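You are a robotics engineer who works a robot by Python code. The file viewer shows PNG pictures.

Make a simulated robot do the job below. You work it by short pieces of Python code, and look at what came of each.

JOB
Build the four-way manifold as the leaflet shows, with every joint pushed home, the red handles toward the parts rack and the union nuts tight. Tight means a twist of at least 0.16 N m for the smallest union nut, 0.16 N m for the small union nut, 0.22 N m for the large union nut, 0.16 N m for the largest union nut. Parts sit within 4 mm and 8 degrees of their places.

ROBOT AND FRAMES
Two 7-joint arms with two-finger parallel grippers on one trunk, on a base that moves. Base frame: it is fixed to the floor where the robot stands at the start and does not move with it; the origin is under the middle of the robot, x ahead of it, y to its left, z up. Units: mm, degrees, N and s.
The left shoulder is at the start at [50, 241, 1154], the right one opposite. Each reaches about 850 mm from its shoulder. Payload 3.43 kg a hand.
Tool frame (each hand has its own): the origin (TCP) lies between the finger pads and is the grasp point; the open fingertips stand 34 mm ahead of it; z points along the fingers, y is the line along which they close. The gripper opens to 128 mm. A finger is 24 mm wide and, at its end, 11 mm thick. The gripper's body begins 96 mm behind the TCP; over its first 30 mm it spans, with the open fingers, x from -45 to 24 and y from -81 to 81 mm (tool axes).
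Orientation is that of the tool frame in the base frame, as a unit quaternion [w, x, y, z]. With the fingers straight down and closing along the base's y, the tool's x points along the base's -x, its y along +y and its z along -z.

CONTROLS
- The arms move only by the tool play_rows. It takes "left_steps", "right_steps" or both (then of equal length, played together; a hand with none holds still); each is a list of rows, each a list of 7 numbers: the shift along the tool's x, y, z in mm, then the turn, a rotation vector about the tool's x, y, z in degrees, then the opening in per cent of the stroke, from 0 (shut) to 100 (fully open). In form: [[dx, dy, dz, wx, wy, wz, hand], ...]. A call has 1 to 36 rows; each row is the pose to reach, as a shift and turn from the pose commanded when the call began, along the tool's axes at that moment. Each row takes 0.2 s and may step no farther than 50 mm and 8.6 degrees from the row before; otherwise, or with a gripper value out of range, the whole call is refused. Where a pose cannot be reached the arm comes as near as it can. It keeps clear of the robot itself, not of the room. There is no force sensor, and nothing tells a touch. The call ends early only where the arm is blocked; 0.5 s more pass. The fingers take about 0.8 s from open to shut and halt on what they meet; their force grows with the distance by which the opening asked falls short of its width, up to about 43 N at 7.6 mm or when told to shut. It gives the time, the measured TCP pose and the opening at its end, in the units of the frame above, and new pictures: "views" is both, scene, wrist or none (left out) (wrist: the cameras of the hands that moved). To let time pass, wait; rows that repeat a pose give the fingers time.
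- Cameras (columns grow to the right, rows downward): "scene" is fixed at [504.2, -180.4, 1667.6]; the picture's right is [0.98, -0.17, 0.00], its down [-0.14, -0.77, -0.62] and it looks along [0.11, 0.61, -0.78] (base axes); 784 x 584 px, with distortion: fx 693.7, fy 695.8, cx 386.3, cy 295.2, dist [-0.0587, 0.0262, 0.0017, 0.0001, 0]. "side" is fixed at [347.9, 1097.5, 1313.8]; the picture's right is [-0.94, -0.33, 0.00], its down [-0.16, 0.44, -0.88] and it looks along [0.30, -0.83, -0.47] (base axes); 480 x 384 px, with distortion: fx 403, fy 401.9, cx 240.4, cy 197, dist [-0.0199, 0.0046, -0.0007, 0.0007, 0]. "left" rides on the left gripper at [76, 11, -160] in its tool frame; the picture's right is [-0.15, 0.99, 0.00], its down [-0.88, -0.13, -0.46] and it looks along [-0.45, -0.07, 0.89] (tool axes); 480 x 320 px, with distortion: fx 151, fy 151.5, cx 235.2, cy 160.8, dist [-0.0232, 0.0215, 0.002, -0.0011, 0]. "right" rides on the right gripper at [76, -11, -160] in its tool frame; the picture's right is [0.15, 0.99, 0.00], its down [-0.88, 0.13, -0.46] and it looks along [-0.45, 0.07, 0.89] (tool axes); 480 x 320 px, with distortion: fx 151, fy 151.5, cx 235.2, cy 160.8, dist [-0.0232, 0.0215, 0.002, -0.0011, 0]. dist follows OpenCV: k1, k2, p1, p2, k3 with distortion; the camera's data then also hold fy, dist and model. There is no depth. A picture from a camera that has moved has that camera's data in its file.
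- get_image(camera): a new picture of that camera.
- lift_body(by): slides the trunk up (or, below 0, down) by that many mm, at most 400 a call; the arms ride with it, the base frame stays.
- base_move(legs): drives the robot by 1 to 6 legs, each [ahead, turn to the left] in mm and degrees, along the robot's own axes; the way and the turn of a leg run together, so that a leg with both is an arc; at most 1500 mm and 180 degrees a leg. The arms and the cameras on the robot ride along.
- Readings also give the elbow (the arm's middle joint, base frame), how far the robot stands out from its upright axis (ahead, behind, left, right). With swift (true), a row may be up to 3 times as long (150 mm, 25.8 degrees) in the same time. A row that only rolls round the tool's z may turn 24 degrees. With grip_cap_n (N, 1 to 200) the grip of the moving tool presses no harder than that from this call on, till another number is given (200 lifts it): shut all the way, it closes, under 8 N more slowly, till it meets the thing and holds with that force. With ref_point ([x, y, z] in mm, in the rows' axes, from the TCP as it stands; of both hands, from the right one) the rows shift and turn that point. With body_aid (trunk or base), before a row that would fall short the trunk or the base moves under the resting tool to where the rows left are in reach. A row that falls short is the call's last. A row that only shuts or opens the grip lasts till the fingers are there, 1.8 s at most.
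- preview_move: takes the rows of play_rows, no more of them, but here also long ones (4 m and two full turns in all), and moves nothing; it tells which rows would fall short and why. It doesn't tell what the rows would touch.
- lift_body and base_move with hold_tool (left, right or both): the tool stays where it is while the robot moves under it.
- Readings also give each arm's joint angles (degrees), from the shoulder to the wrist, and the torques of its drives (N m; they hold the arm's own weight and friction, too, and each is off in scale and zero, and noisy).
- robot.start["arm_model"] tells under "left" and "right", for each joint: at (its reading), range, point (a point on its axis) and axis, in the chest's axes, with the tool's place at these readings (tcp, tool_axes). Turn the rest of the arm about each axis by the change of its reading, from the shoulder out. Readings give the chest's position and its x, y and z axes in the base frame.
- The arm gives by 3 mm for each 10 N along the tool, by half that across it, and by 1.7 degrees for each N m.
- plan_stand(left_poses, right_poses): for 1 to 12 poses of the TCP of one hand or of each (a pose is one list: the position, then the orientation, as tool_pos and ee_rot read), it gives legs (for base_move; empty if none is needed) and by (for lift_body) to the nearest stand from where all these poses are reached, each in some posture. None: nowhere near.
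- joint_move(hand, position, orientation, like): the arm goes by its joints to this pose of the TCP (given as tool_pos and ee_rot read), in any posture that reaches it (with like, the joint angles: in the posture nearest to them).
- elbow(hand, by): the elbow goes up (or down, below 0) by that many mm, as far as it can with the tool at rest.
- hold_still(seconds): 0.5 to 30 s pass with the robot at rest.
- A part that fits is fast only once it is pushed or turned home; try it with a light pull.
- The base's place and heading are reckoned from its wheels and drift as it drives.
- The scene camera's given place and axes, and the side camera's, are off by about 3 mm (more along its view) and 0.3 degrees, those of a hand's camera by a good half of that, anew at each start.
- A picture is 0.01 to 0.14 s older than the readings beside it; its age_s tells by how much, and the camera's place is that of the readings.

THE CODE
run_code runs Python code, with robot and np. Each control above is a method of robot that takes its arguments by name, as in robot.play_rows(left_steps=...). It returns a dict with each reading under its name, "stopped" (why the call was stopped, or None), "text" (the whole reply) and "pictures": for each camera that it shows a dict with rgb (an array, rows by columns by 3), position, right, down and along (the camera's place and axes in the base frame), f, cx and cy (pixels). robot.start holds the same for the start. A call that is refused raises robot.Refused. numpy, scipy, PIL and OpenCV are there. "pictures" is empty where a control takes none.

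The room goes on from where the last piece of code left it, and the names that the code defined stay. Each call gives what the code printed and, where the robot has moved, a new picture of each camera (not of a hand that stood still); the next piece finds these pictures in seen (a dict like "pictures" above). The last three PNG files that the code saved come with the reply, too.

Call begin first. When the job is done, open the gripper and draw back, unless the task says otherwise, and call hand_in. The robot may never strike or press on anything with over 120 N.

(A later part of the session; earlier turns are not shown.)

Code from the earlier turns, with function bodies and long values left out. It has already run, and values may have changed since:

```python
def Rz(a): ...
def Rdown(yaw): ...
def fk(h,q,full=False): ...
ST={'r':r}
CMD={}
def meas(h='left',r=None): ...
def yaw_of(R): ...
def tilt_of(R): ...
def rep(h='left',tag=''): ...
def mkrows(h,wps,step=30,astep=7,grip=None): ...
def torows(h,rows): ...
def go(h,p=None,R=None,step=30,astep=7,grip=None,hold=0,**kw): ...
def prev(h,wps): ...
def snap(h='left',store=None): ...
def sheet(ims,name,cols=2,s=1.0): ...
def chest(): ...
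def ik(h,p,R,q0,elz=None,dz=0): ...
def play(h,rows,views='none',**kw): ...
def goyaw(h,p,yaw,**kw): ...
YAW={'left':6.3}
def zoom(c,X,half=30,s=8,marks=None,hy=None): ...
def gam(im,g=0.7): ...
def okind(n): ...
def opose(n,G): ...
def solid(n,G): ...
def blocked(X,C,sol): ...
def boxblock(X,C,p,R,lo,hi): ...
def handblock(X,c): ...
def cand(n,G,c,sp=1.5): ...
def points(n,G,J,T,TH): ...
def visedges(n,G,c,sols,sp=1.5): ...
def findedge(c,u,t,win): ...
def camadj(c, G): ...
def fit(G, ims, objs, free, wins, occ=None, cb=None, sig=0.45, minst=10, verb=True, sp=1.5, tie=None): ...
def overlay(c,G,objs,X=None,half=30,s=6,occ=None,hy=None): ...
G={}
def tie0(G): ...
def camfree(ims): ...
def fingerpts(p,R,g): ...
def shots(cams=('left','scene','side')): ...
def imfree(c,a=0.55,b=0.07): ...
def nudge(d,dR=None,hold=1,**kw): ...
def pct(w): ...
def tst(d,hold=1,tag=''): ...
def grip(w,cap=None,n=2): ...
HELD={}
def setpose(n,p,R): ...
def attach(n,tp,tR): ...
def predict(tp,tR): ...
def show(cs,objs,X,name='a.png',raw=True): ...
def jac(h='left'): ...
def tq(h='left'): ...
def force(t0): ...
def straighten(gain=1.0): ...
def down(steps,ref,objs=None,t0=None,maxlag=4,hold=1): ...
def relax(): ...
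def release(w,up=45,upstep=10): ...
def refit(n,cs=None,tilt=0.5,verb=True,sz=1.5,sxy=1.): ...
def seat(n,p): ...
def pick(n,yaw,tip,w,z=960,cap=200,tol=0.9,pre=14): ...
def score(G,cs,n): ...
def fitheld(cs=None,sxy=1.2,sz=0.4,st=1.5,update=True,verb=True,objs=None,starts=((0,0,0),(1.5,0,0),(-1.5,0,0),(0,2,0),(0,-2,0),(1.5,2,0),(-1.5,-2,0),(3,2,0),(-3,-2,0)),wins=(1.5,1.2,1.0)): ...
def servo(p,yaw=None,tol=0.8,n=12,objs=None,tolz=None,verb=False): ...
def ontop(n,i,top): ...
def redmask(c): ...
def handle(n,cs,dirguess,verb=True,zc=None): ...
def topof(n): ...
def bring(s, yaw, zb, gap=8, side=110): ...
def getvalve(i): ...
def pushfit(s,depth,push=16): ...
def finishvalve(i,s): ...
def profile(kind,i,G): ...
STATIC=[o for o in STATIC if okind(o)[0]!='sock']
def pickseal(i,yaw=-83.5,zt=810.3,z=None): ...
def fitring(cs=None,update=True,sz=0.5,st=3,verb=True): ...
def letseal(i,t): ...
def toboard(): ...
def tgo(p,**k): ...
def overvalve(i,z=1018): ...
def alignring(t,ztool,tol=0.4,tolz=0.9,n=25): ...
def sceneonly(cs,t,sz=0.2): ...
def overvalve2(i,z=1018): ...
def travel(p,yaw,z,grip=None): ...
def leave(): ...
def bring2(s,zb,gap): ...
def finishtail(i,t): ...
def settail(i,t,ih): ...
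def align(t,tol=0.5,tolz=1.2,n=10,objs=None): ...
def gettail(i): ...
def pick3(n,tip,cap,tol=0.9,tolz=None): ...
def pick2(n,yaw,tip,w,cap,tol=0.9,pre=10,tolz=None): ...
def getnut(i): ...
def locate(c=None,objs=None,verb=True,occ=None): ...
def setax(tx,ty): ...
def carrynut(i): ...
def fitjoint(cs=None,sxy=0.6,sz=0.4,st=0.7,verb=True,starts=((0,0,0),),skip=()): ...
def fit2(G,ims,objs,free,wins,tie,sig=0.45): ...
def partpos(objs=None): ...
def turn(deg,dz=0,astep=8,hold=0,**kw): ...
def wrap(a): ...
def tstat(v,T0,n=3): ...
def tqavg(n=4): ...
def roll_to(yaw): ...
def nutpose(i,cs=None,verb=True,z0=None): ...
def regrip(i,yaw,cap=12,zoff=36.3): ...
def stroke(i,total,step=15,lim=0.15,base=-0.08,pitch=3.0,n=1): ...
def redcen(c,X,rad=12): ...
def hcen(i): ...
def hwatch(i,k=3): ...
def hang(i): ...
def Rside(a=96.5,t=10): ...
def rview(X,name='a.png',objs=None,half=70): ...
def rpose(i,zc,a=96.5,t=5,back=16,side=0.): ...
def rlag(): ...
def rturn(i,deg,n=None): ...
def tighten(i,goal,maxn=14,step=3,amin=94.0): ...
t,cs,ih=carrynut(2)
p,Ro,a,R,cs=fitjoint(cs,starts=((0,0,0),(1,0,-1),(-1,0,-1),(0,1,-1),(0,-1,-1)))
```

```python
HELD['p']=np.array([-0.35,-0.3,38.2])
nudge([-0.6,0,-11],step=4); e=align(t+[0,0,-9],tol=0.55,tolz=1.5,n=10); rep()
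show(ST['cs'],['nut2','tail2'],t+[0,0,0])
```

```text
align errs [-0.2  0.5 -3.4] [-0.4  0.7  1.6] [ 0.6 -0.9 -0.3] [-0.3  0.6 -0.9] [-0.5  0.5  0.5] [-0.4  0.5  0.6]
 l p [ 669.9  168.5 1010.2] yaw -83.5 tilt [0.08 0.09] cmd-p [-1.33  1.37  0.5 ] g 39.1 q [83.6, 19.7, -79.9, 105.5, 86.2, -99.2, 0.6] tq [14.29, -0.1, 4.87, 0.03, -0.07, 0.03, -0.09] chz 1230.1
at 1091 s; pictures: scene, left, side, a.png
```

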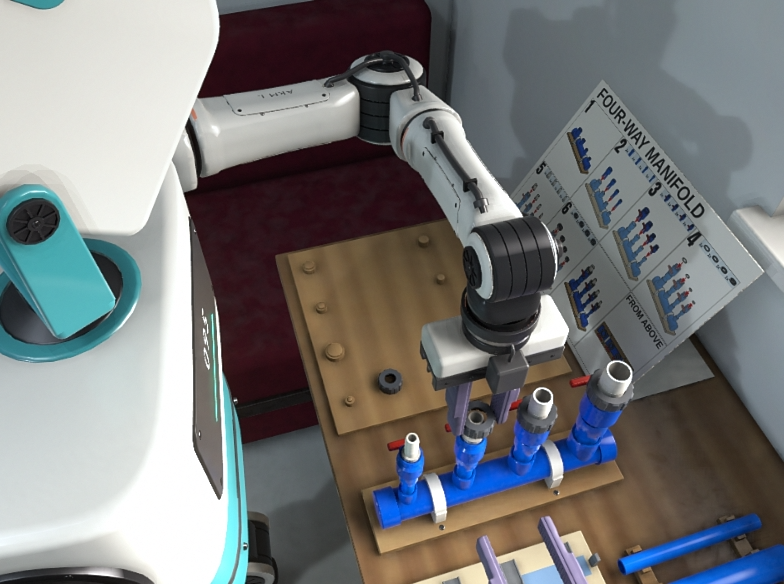

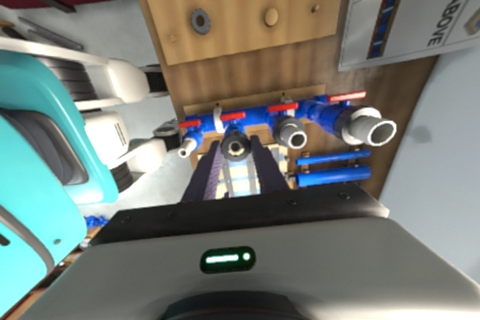

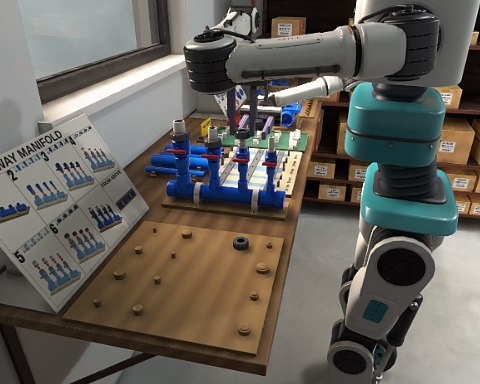

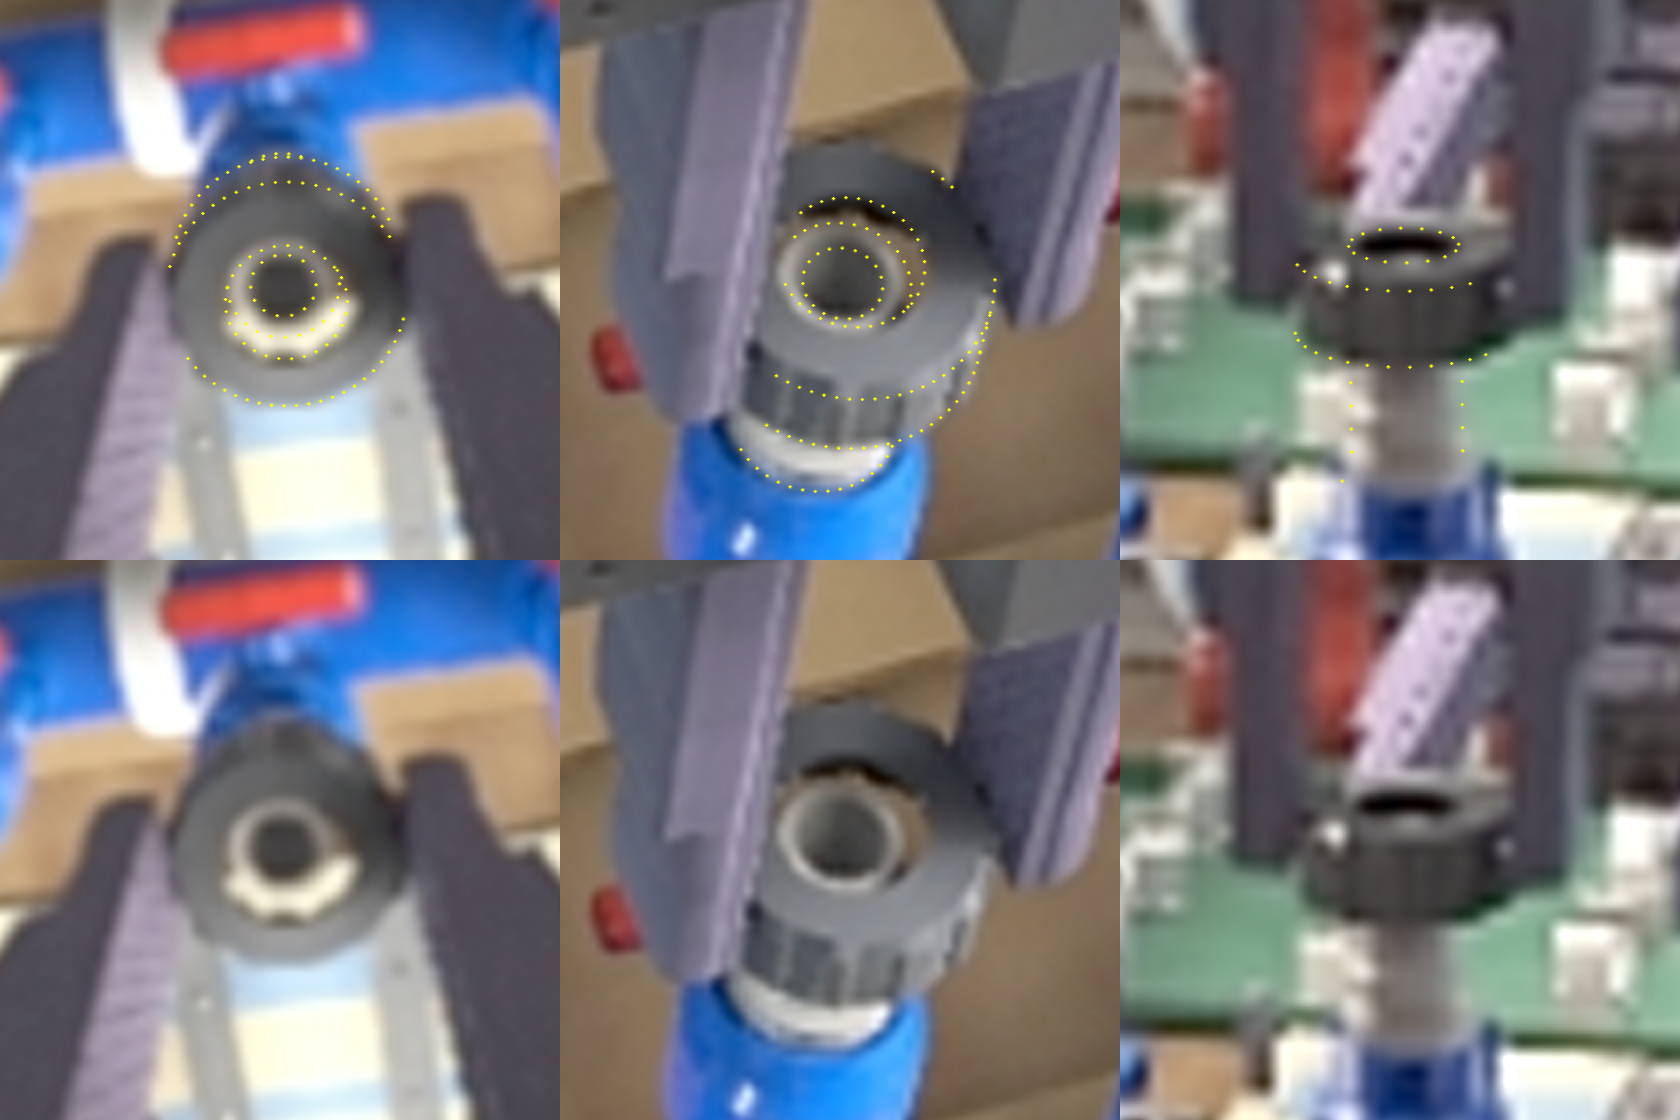

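```python
T0=tqavg(3)[0]; v=topof('val2'); nudge([-0.5,0.2,0],hold=0)
p,lag=down([3,3,3,3],v,t0=T0,maxlag=3.0)
show(ST['cs'],['nut2','tail2'],t+[0,0,-10])
```

```text
part-ref [-0.34  1.01 25.34] lag [ 0.02 -0.03  1.  ] read lag [-0.37 -0.17  1.7 ] F [-1.  1. -1.] tilt [0.1 0.1] g 39.1
  part-ref [ 1.06  1.17 21.4 ] lag [ 2.12 -0.65 -0.26] read lag [ 1.43 -0.37  0.7 ] F [ 0.  1. -1.] tilt [0.04 0.05] g 39.1
  part-ref [-0.04  1.73 18.92] lag [-0.15  1.65  0.42] read lag [1.03 1.13 0.4 ] F [0. 1. 1.] tilt [0.09 0.13] g 39.1
  part-ref [ 0.63  0.07 15.58] lag [ 2.17 -1.06  0.34] read lag [ 1.23 -1.07  1.4 ] F [-0. -0. -1.] tilt [0.06 0.11] g 39.1
at 1095 s; pictures: scene, left, side, a.png
```

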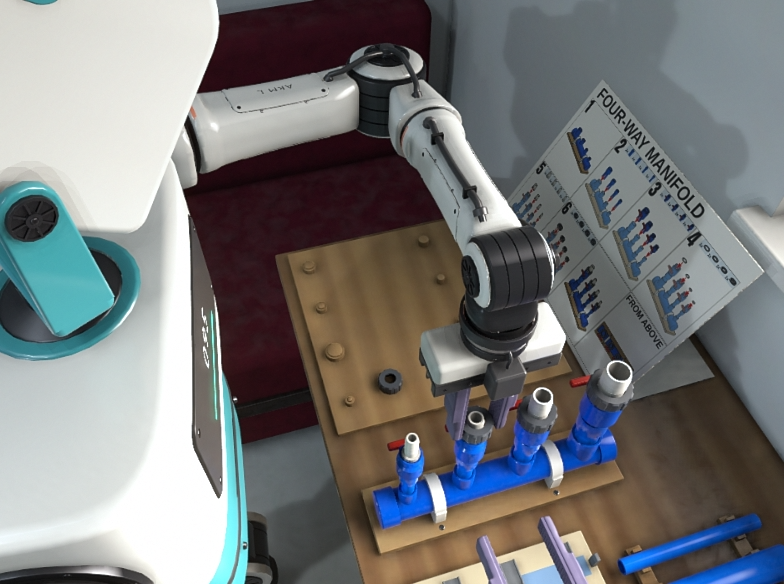

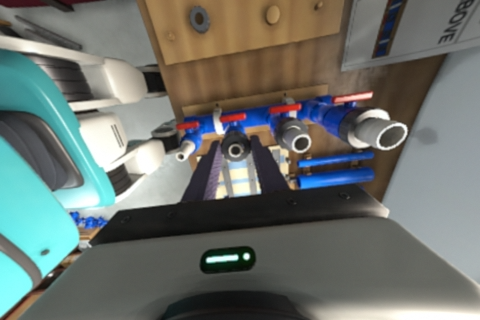

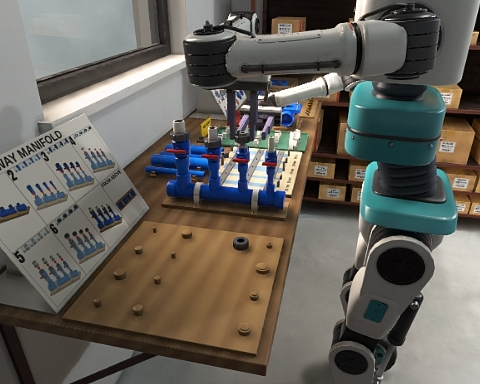

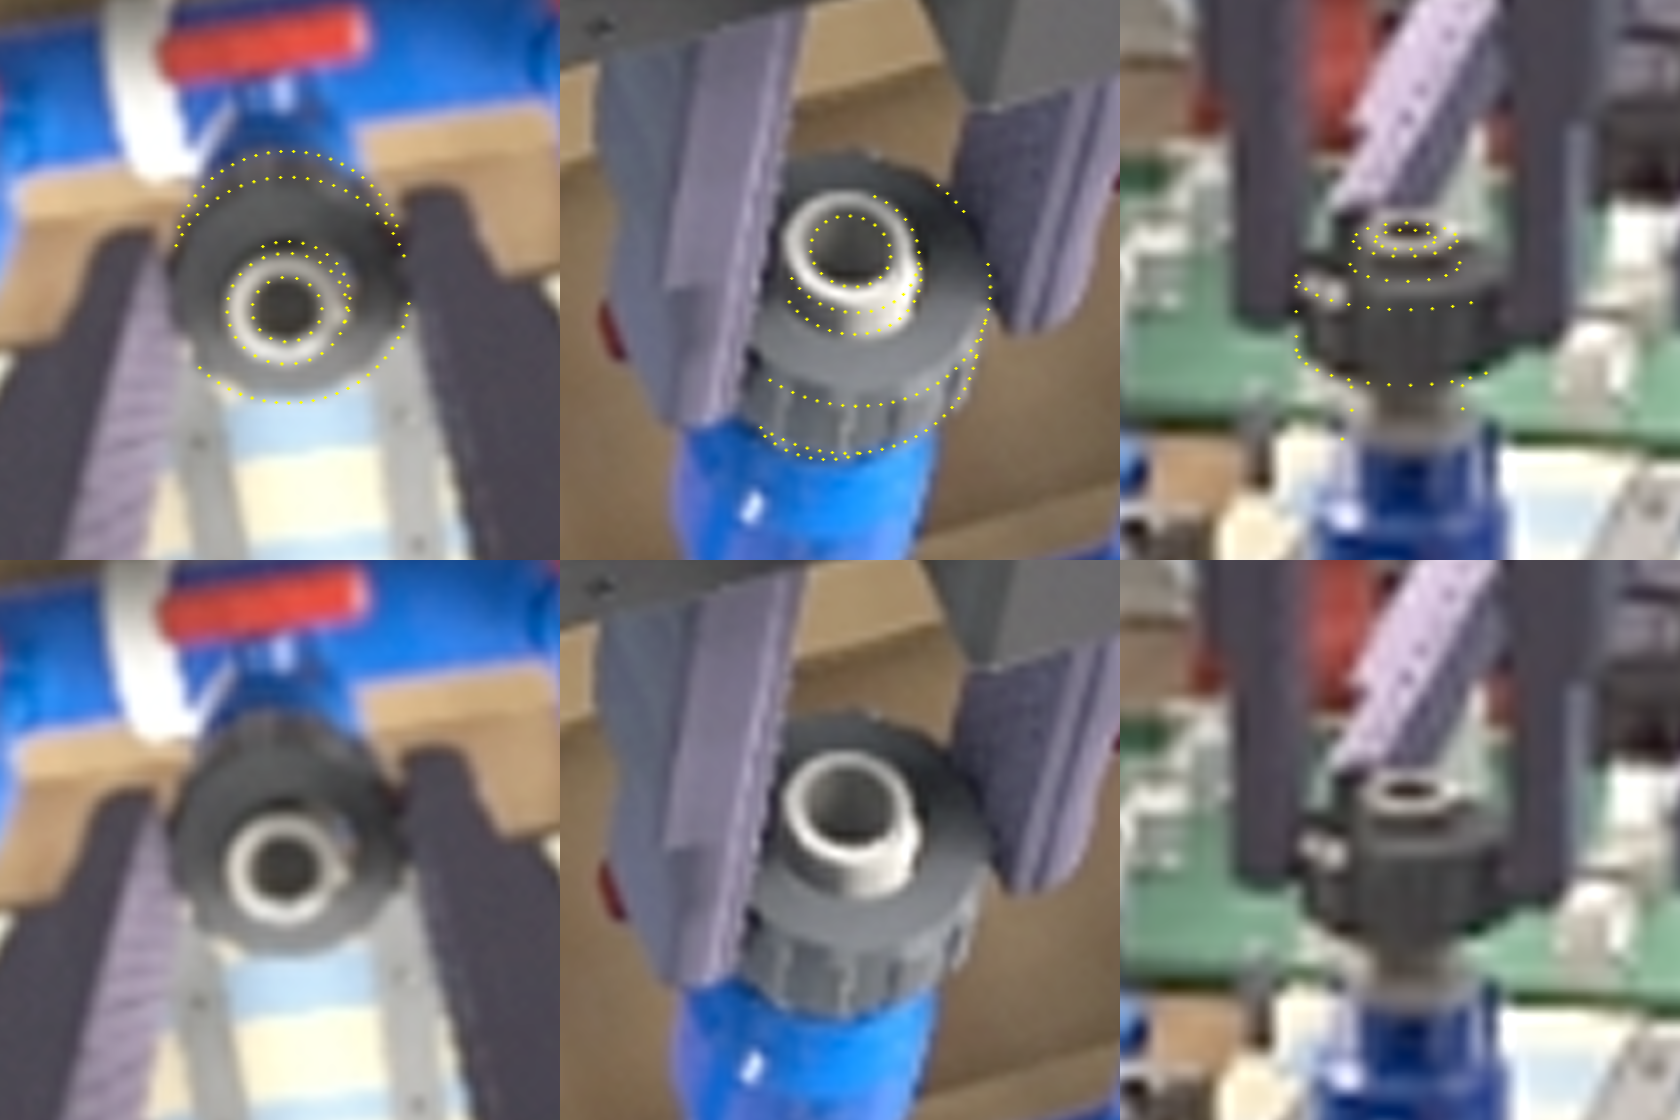

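```python
nudge([-0.2,-0.6,0],hold=0)
p,lag=down([3,3,3,3,2,2,2,2,1.5],v,t0=T0,maxlag=2.2)
show(ST['cs'],['nut2','tail2'],v+[0,0,10])
```

```text
part-ref [-0.45 -1.09 12.34] lag [ 0.05 -0.8  -0.17] read lag [-0.37 -1.67 -0.  ] F [ 1.  0. -1.] tilt [-0.06  0.12] g 39.1
  part-ref [-0.11 -0.58  9.45] lag [ 0.85 -1.82  0.16] read lag [ 2.03 -1.57  0.3 ] F [0. 0. 0.] tilt [-0.1  0.1] g 39.1
  part-ref [-0.03 -0.53  6.65] lag [ 0.86 -1.46  0.25] read lag [ 0.93 -1.57  0.5 ] F [-0.  0. -1.] tilt [0.09 0.11] g 39.1
  part-ref [-0.04 -0.73  3.46] lag [ 0.76 -1.3   0.05] read lag [ 1.03 -2.17  0.7 ] F [0. 0. 1.] tilt [0.09 0.13] g 39.1
  part-ref [ 0.1  -0.65  1.85] lag [ 1.37 -2.06  0.51] read lag [ 1.23 -2.17  1.3 ] F [-1.  0. -1.] tilt [0.05 0.12] g 39.1
  part-ref [-0.01 -0.08  0.74] lag [ 0.46 -0.71  1.33] read lag [ 0.73 -1.87  1.  ] F [ 0. -1. -4.] tilt [-0.08  0.14] g 39.1
  part-ref [-0.69 -0.26 -1.09] lag [ 0.1  -1.35  1.51] read lag [-0.07 -1.17  2.4 ] F [ 1.  2. -1.] tilt [-0.12  0.11] g 39.1
  part-ref [-1.26 -0.45 -0.29] lag [-1.07 -0.87  4.32] read lag [-0.17 -1.07  4.4 ] F [ 0. -0. -5.] tilt [-0.06 -0.06] g 39.1
at 1099 s; pictures: scene, left, side, a.png
```

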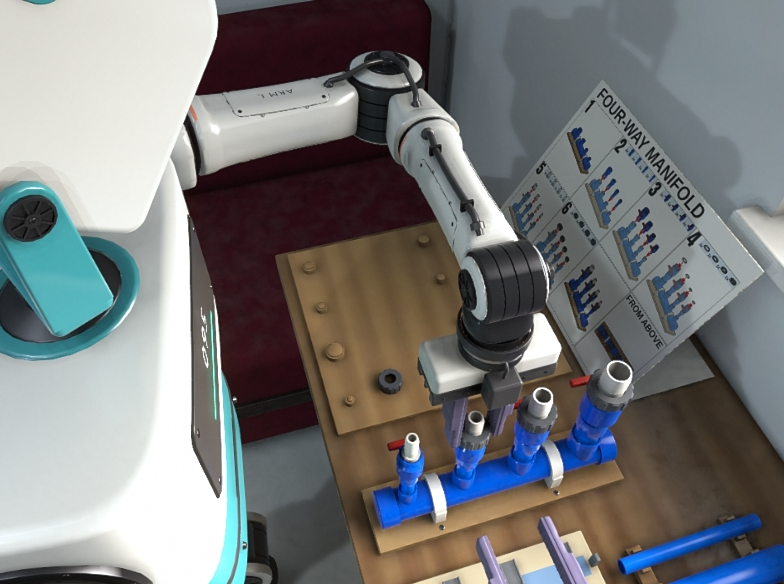

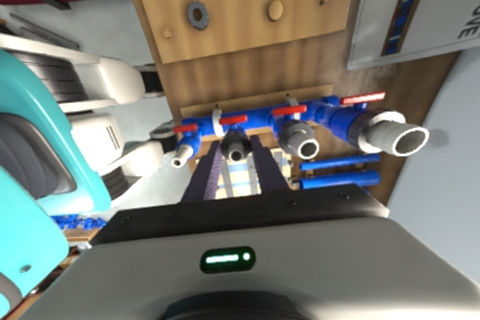

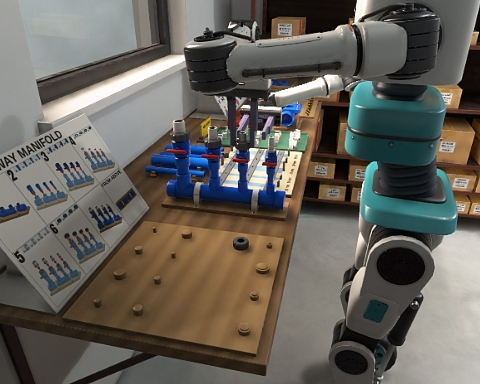

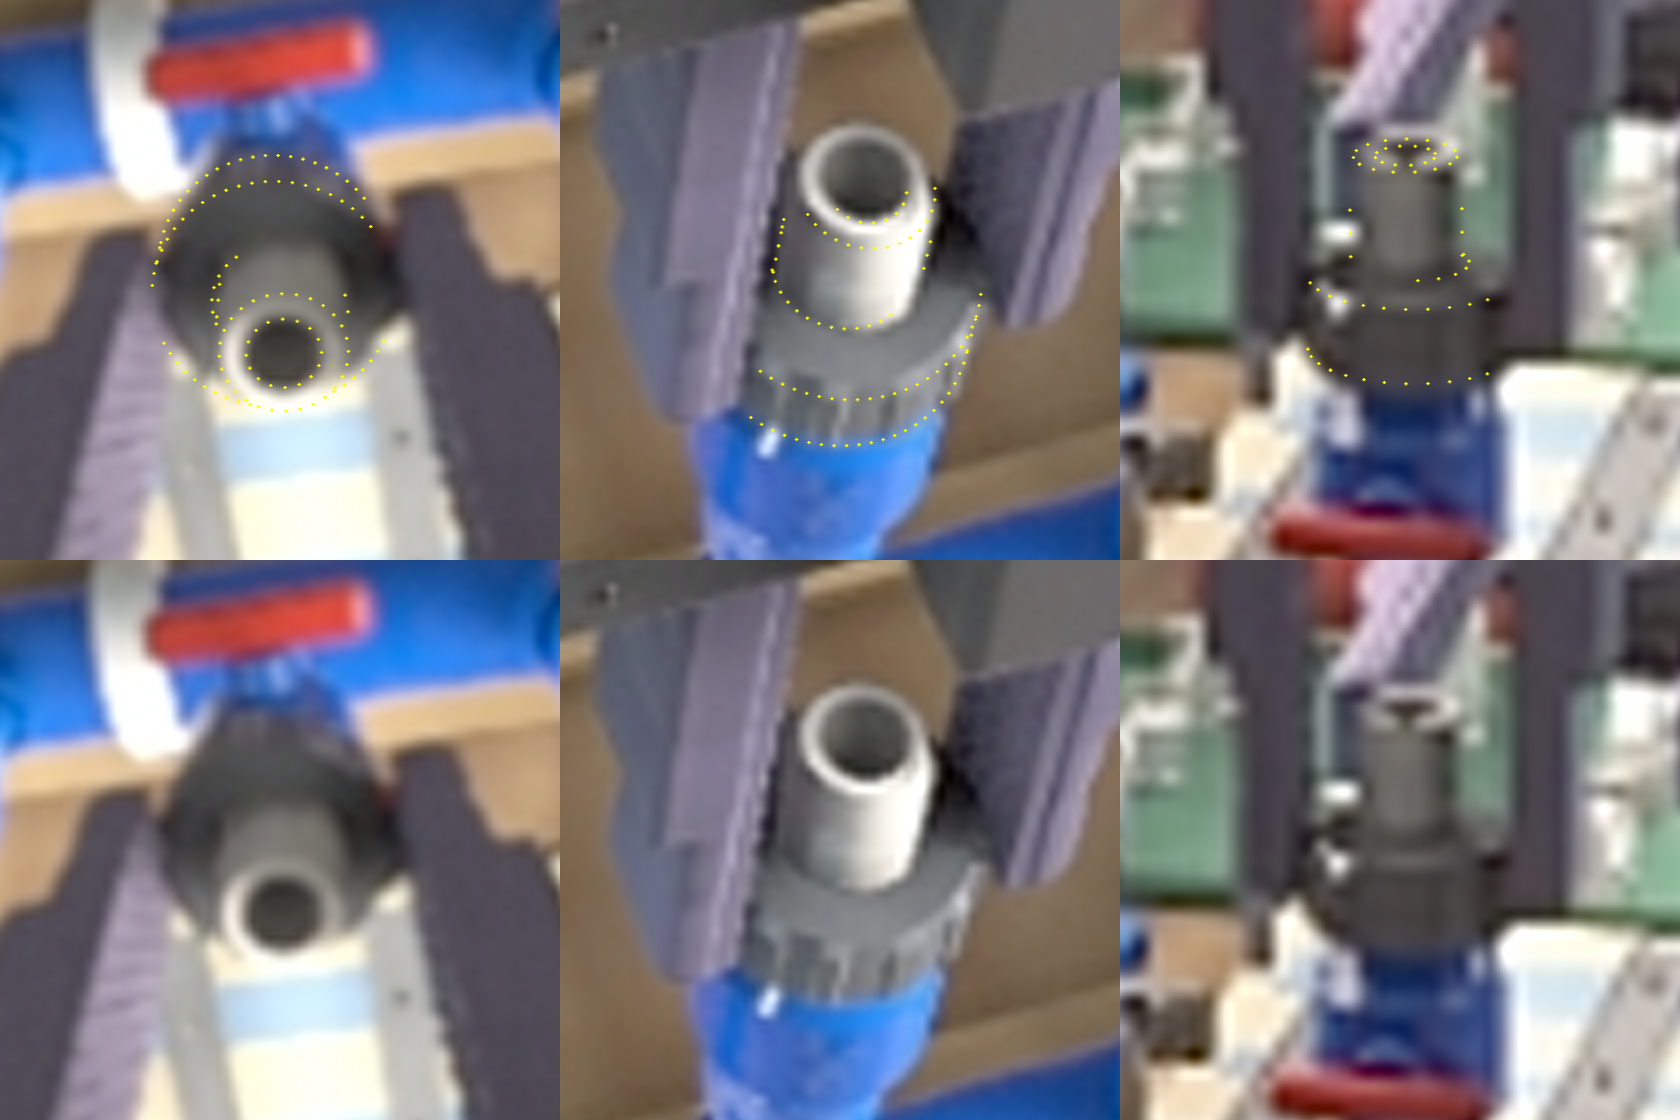

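```python
for d in ([1.0,0,0],[0.6,0.4,0],[0,0.6,0],[0,-1.0,0]):
    nudge(d); p,a,R=partpos(); print(d,'part',p-v,'lag',a-CMD['left'][0],'read',meas()[0]-CMD['left'][0],'F',np.round(force(T0)))
    if p[2]-v[2]<-2.2: break
show(ST['cs'],['nut2','tail2'],v+[0,0,10])
```

```text
[1.0, 0, 0] part [-0.76 -0.55 -0.41] lag [-1.42 -1.03  4.27] read [-0.97 -1.37  4.3 ] F [ 2.  1. -6.]
[0.6, 0.4, 0] part [-0.74 -0.46 -0.48] lag [-2.08 -1.38  4.2 ] read [-1.57 -1.67  4.3 ] F [ 3.  1. -7.]
[0, 0.6, 0] part [-0.77 -0.45 -0.51] lag [-2.09 -1.98  4.18] read [-1.57 -2.27  4.3 ] F [ 3.  1. -7.]
[0, -1.0, 0] part [ 0.01 -0.68 -1.61] lag [ 0.04 -0.79  2.99] read [-0.47 -1.27  3.2 ] F [ 4. -0. -6.]
at 1101 s; pictures: scene, side, a.png
```

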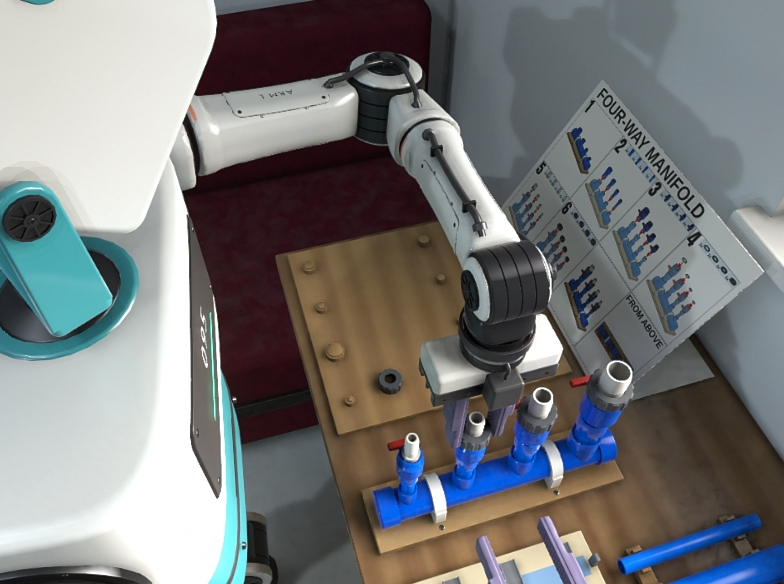

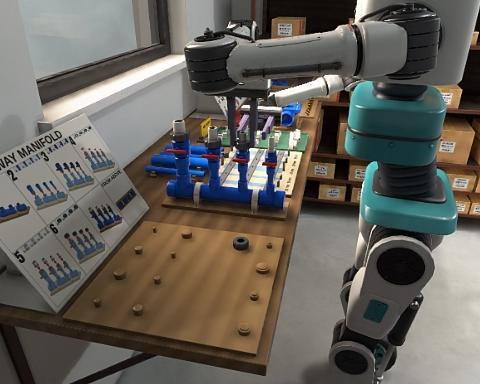

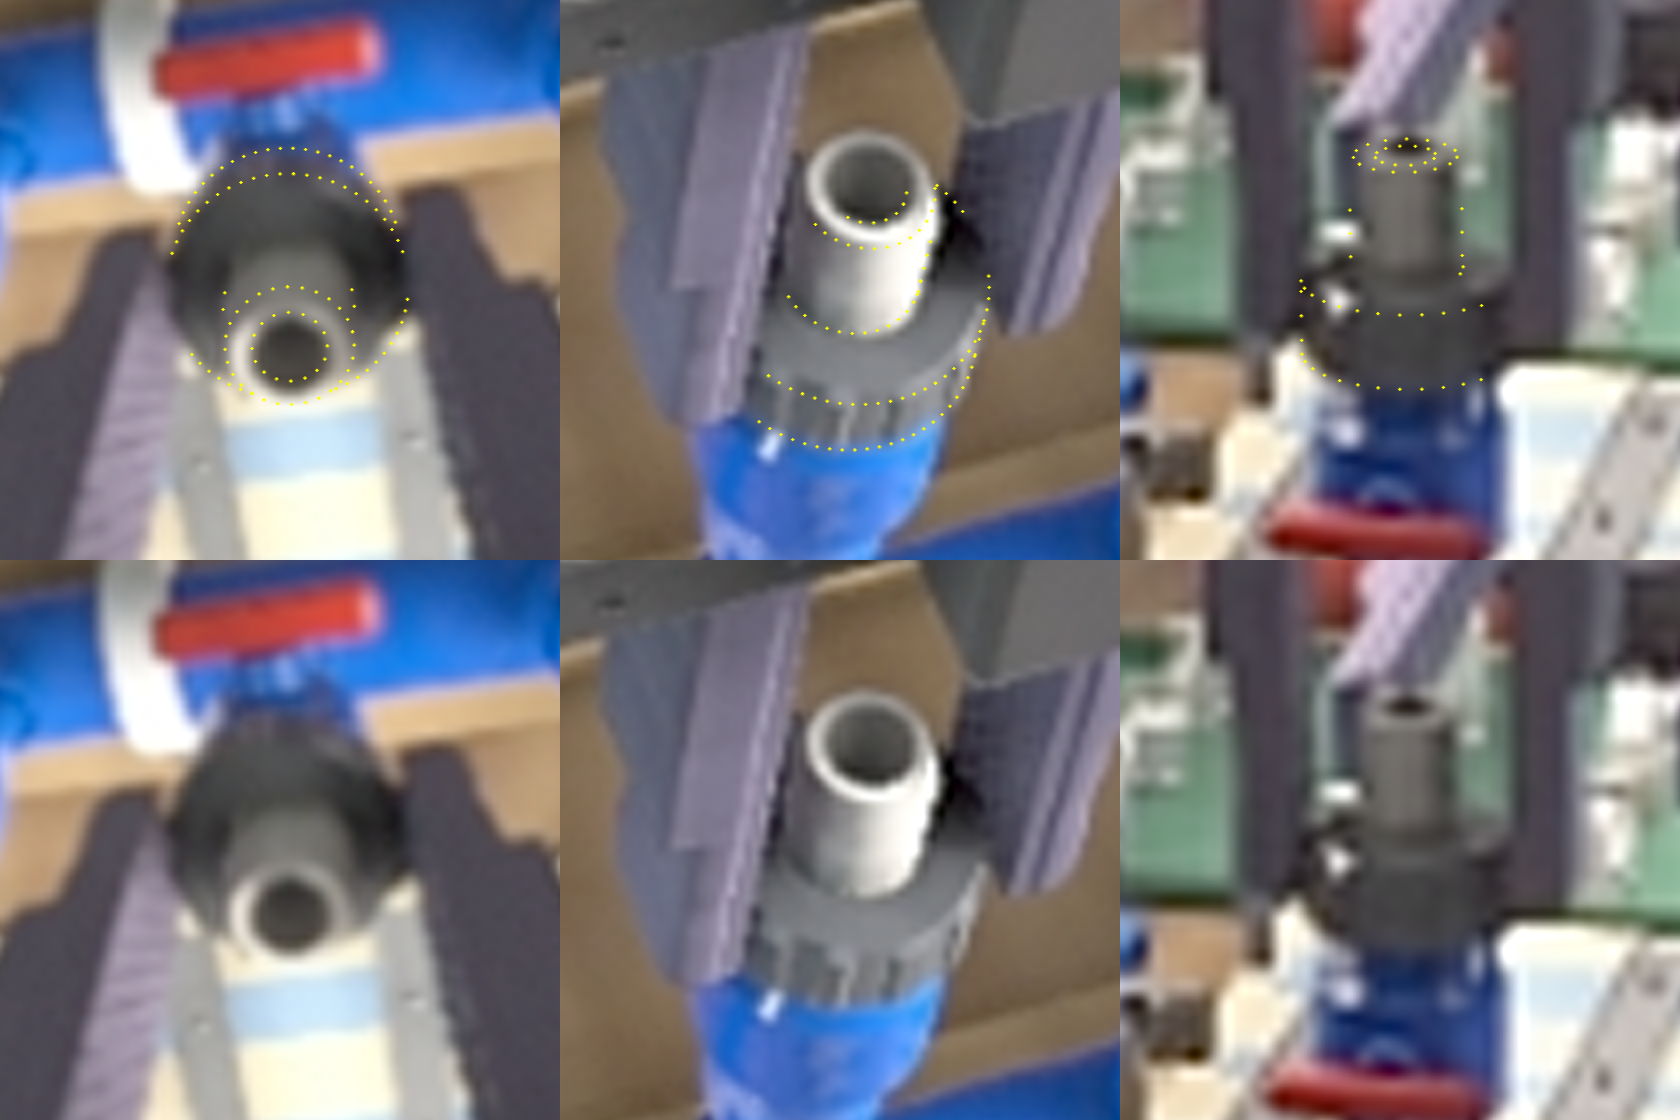

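```python
print(hang(2)); nudge([-0.6,0.3,-0.5])
for k in range(8):
    turn(-15,-0.08); t7,_=tstat(v,T0,2)
    if t7<-0.23: break
```

```text
(np.float64(97.0), 39)
yaw -98.5 ylag 0.31 nutz -1.3 lag [ 0.04 -1.29  3.68] t7 -0.08 F [ 3. -0. -8.] g 39.4 q7 -14.4
yaw -113.5 ylag 0.24 nutz -1.5 lag [ 0.08 -0.99  3.56] t7 -0.15 F [ 3.  1. -6.] g 39.4 q7 -29.5
yaw -128.5 ylag 0.09 nutz -1.6 lag [-0.06 -1.17  3.54] t7 -0.14 F [ 3. -1. -7.] g 39.4 q7 -44.3
yaw -143.5 ylag 0.33 nutz -1.7 lag [ 0.03 -0.95  3.52] t7 -0.15 F [ 3.  1. -6.] g 39.4 q7 -59.3
yaw -158.5 ylag 0.06 nutz -1.8 lag [-0.15 -1.64  3.5 ] t7 -0.15 F [ 3. -1. -7.] g 39.4 q7 -74.4
yaw -173.5 ylag 0.15 nutz -1.9 lag [-0.19 -1.73  3.48] t7 -0.08 F [ 2. -0. -6.] g 39.4 q7 -89.2
yaw -188.5 ylag 0.01 nutz -2.1 lag [ 0.09 -1.84  3.36] t7 -0.12 F [ 3. -1. -6.] g 39.3 q7 -104.2
yaw -203.5 ylag 0.18 nutz -2.2 lag [ 0.29 -1.57  3.34] t7 -0.14 F [ 3. -0. -5.] g 39.3 q7 -119.2
at 1112 s; pictures: scene, left, side
```

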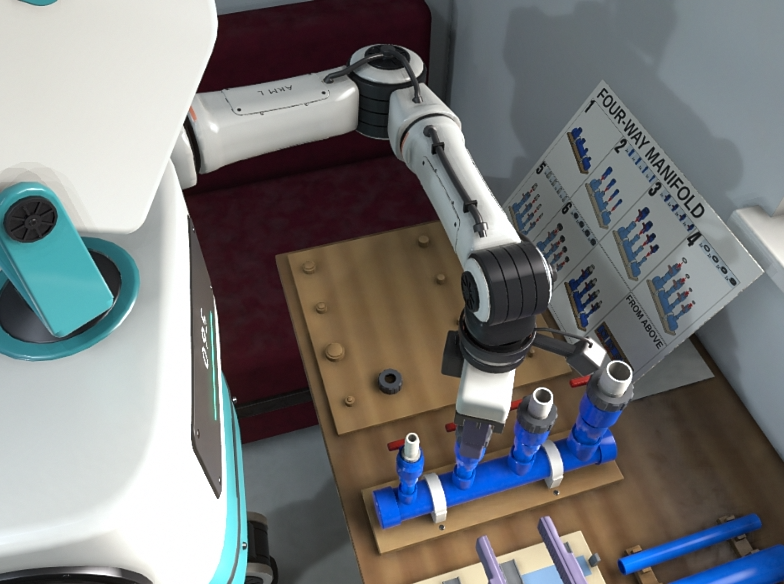

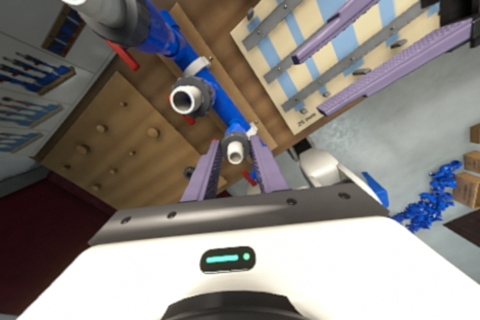

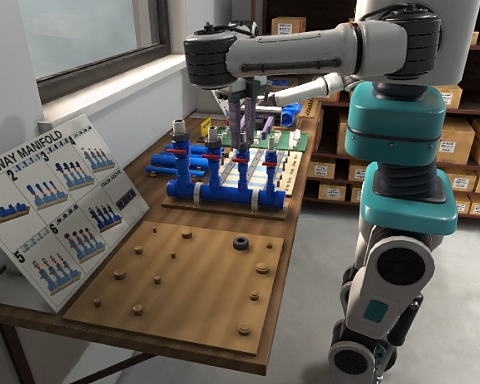

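```python
def regrip(i,yaw,cap=12,zoff=36.3):
    n=f'nut{i}'; v=topof(f'val{i}'); lag=meas()[0]-CMD['left'][0]; zn=meas()[0][2]-HELD['p'][2]
    nudge([0,0,max(0,lag[2]-1)],hold=0); grip(2*G[n+':ro']+11,n=3)
    go('left',[v[0],v[1]+0.6,zn+zoff],Rdown(YAW['left']),step=4)
    if abs(YAW['left']+83.5)>1 and yaw>-83.5>YAW['left']: roll_to(-83.5)
    p,a,cs=nutpose(i,z0=zn); ST['ha']=hang(i); print('  handle',ST['ha']); roll_to(yaw); go('left',[v[0],v[1]+0.6,p[2]+zoff],Rdown(yaw),step=4,hold=1)
    grip(0,cap=cap,n=4); a,R=meas(); HELD.update(n=n,p=np.array([0,0,a[2]-p[2]]),ax=np.array([0,0,-1.])); ST['cs']=cs; return p[2]-v[2]
for j in range(2):
    print(regrip(2,66.5))
    if ST['ha'] and ST['ha'][0]<94: break
    hit=stroke(2,270,pitch=2.0,lim=0.12,base=-0.085); print(hit)
    if hit: break
```

```text
nut rel [-0.33 -0.35 -2.68] tilt [ 0.44 -0.52] tool rel [ 1.51 -0.73 34.09] [np.float64(0.56), np.float64(0.55), np.float64(0.56)]
  handle (np.float64(97.3), 38)
-2.681801593412729
  torques [0.07 0.06 0.06 0.1  0.09 0.02 0.12 0.06 0.01 0.06 0.09 0.04 0.09 0.02 0.06 0.02 0.06 0.06]
yaw -203.5 ylag 0.07 nutz -3.6 lag [ 0.3  -2.42  0.46] t7 -0.15 F [ 3. -0. -3.] g 39.0 q7 -119.4
False
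  nut rel [ 0.45 -0.44 -4.62] tilt [ 0.09 -0.81] tool rel [ 0.12  0.43 32.82] [np.float64(0.53), np.float64(0.53), np.float64(0.46)]
  handle (np.float64(97.1), 38)
-4.6206259284598445
  torques [-0.04 -0.05 -0.08  0.06  0.1   0.1   0.06 -0.03  0.07  0.09  0.07  0.06  0.09  0.03  0.09  0.09  0.06 -0.04]
yaw -203.5 ylag 0.18 nutz -4.8 lag [ 0.   -0.32 -0.2 ] t7 -0.05 F [ 1. -1. -4.] g 39.3 q7 -119.0
False
at 1160 s; pictures: scene, left, side
```

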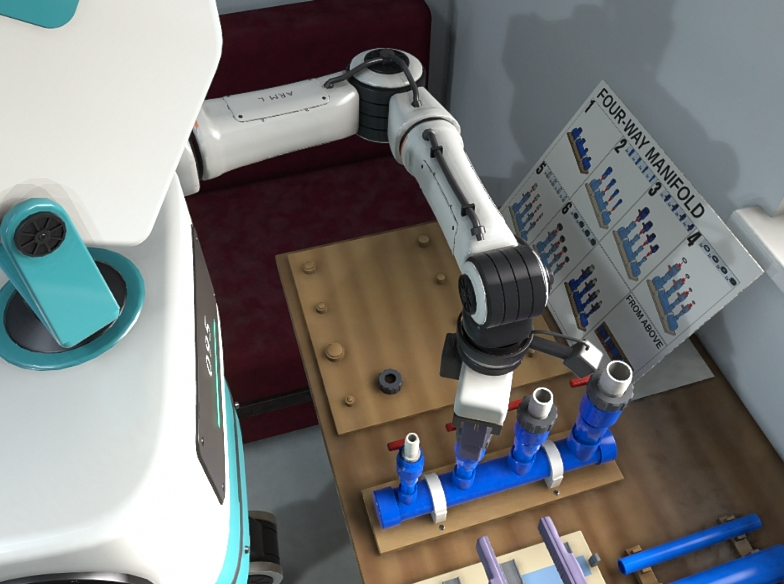

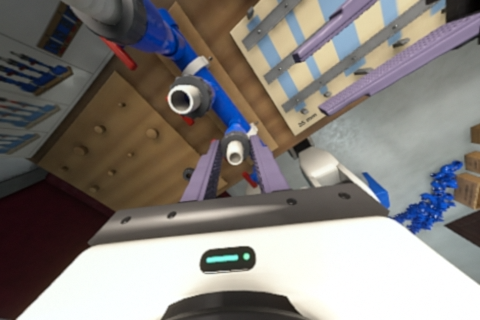

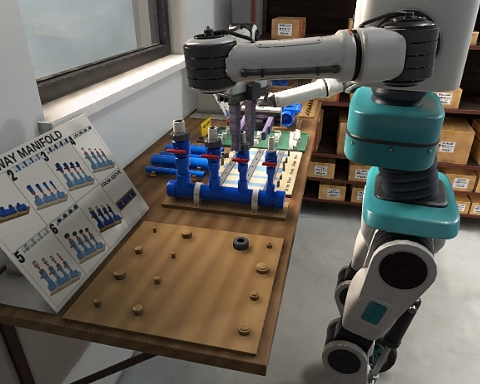

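```python
print(regrip(2,66.5)); hit=stroke(2,270,pitch=2.0,lim=0.12,base=-0.085); print(hit)
zn=meas()[0][2]-HELD['p'][2]; grip(2*G['nut2:ro']+11,n=3); go('left',[v[0],v[1]+0.6,zn+37.5],Rdown(YAW['left']),step=4); roll_to(-83.5); p,a,cs=nutpose(2,z0=zn); print(hang(2)); seat('nut2',p)
nudge([0,0,20],step=8)
p,R=rpose(2,910,back=70,side=-1.0); go('right',p,R,step=10,astep=2,hold=1,grip=pct(54)); rep('right'); print(ST['r']['right_elbow'])
p,R=rpose(2,910,side=-1.0); go('right',p,R,step=6,hold=2); print(rlag())
cs=rview(np.array([668.7,168.6,915]),half=40)
```

```text
nut rel [ 0.45 -0.38 -6.23] tilt [ 0.45 -0.47] tool rel [ 1.33  0.12 29.18] [np.float64(0.46), np.float64(0.49), np.float64(0.45)]
  handle (np.float64(97.2), 38)
-6.234605510519259
  torques [ 0.09  0.06  0.06 -0.07  0.07  0.09 -0.05  0.04  0.12  0.06  0.04  0.06  0.03  0.06  0.06  0.06  0.09 -0.03]
yaw -203.5 ylag -0.15 nutz -7.7 lag [ 0.6  -2.12 -0.08] t7 -0.06 F [1. 2. 0.] g 39.3 q7 -119.4
False
  nut rel [ 0.21 -1.01 -7.81] tilt [ 0.14 -0.75] tool rel [-1.65  1.11 29.22] [np.float64(0.47), np.float64(0.49), np.float64(0.4)]
(np.float64(96.6), 39)
 r p [676.7  99.5 917.4] yaw -82.3 tilt [-6.1  56.75] cmd-p [-1.1  -0.28 -1.3 ] g 53.9 q [28.7, 39.6, -54.0, 85.6, 139.1, -59.4, 78.0] tq [12.87, 2.5, 6.64, 5.0, 1.16, -0.49, -0.08] chz 1230.5 
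[462.6, -294.8, 1019.4]
(array([0.25, 1.06, 0.5 ]), array([ 0.13, -0.11, -0.01]))
at 1192 s; pictures: scene, right, left, side, a.png
```

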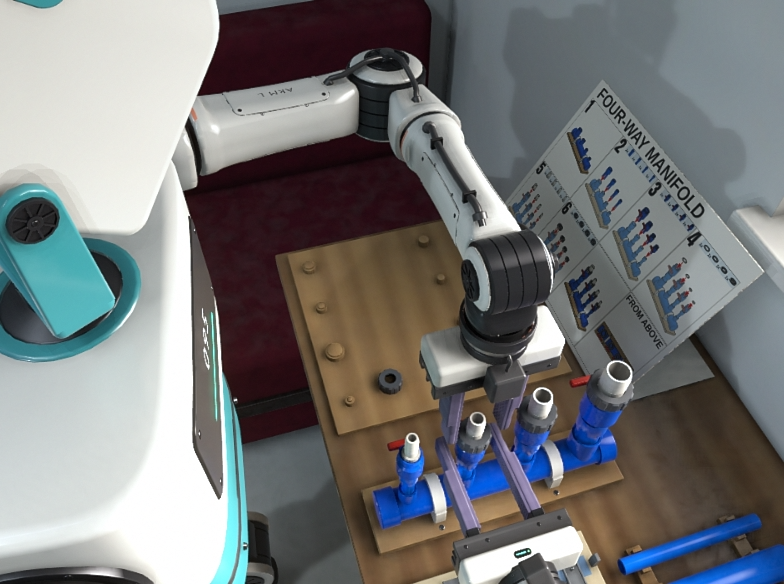

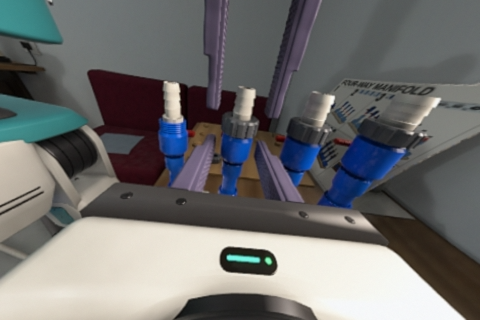

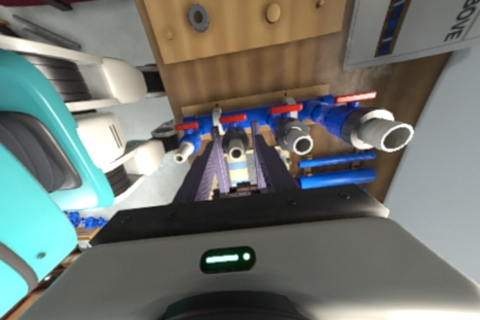

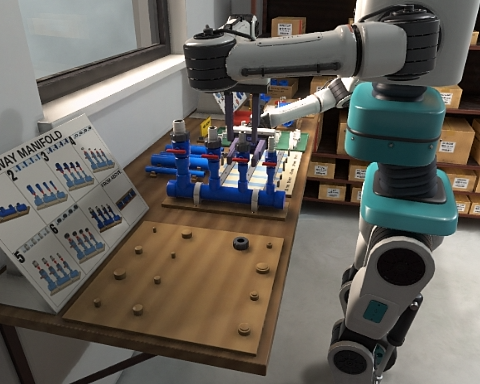

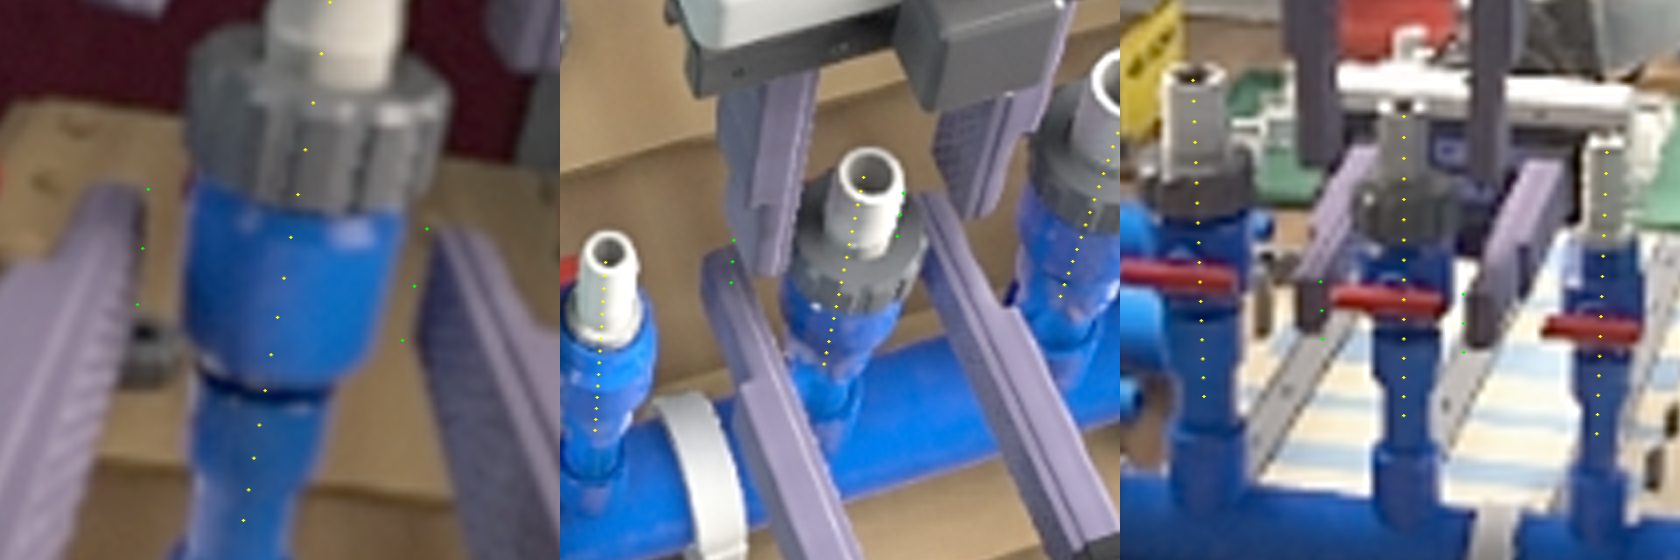

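```python
go('right',CMD['right'][0]+CMD['right'][1][:,1]*0.7,grip=pct(42),hold=1); l0=rlag(); print(l0)
go('right',grip=0,hold=3,grip_cap_n=25); print(rlag(),ST['r']['right_grip_width'],hang(2))
v=topof('val2'); go('left',[v[0],v[1]+0.6,G['nut2.z']+36.8],step=5,hold=1); rep()
cs=rview(np.array([668.7,168.6,930]),half=40)
```

```text
(array([0.36, 0.37, 0.59]), array([ 0.13, -0.11, -0.01]))
(array([-0.21,  0.28, -0.16]), array([ 0.01, -0.12, -0.13])) 34.8 (np.float64(97.2), 38)
 l p [668.7 167.9 973.7] yaw -83.5 tilt [ 0.09 -0.08] cmd-p [-0.    1.32  0.21] g 51.3 q [82.2, 20.4, -85.4, 105.5, 83.4, -93.7, 0.3] tq [13.91, -0.89, 5.05, -0.36, -0.06, 0.02, -0.04] chz 1230.8
at 1196 s; pictures: scene, right, left, side, a.png
```

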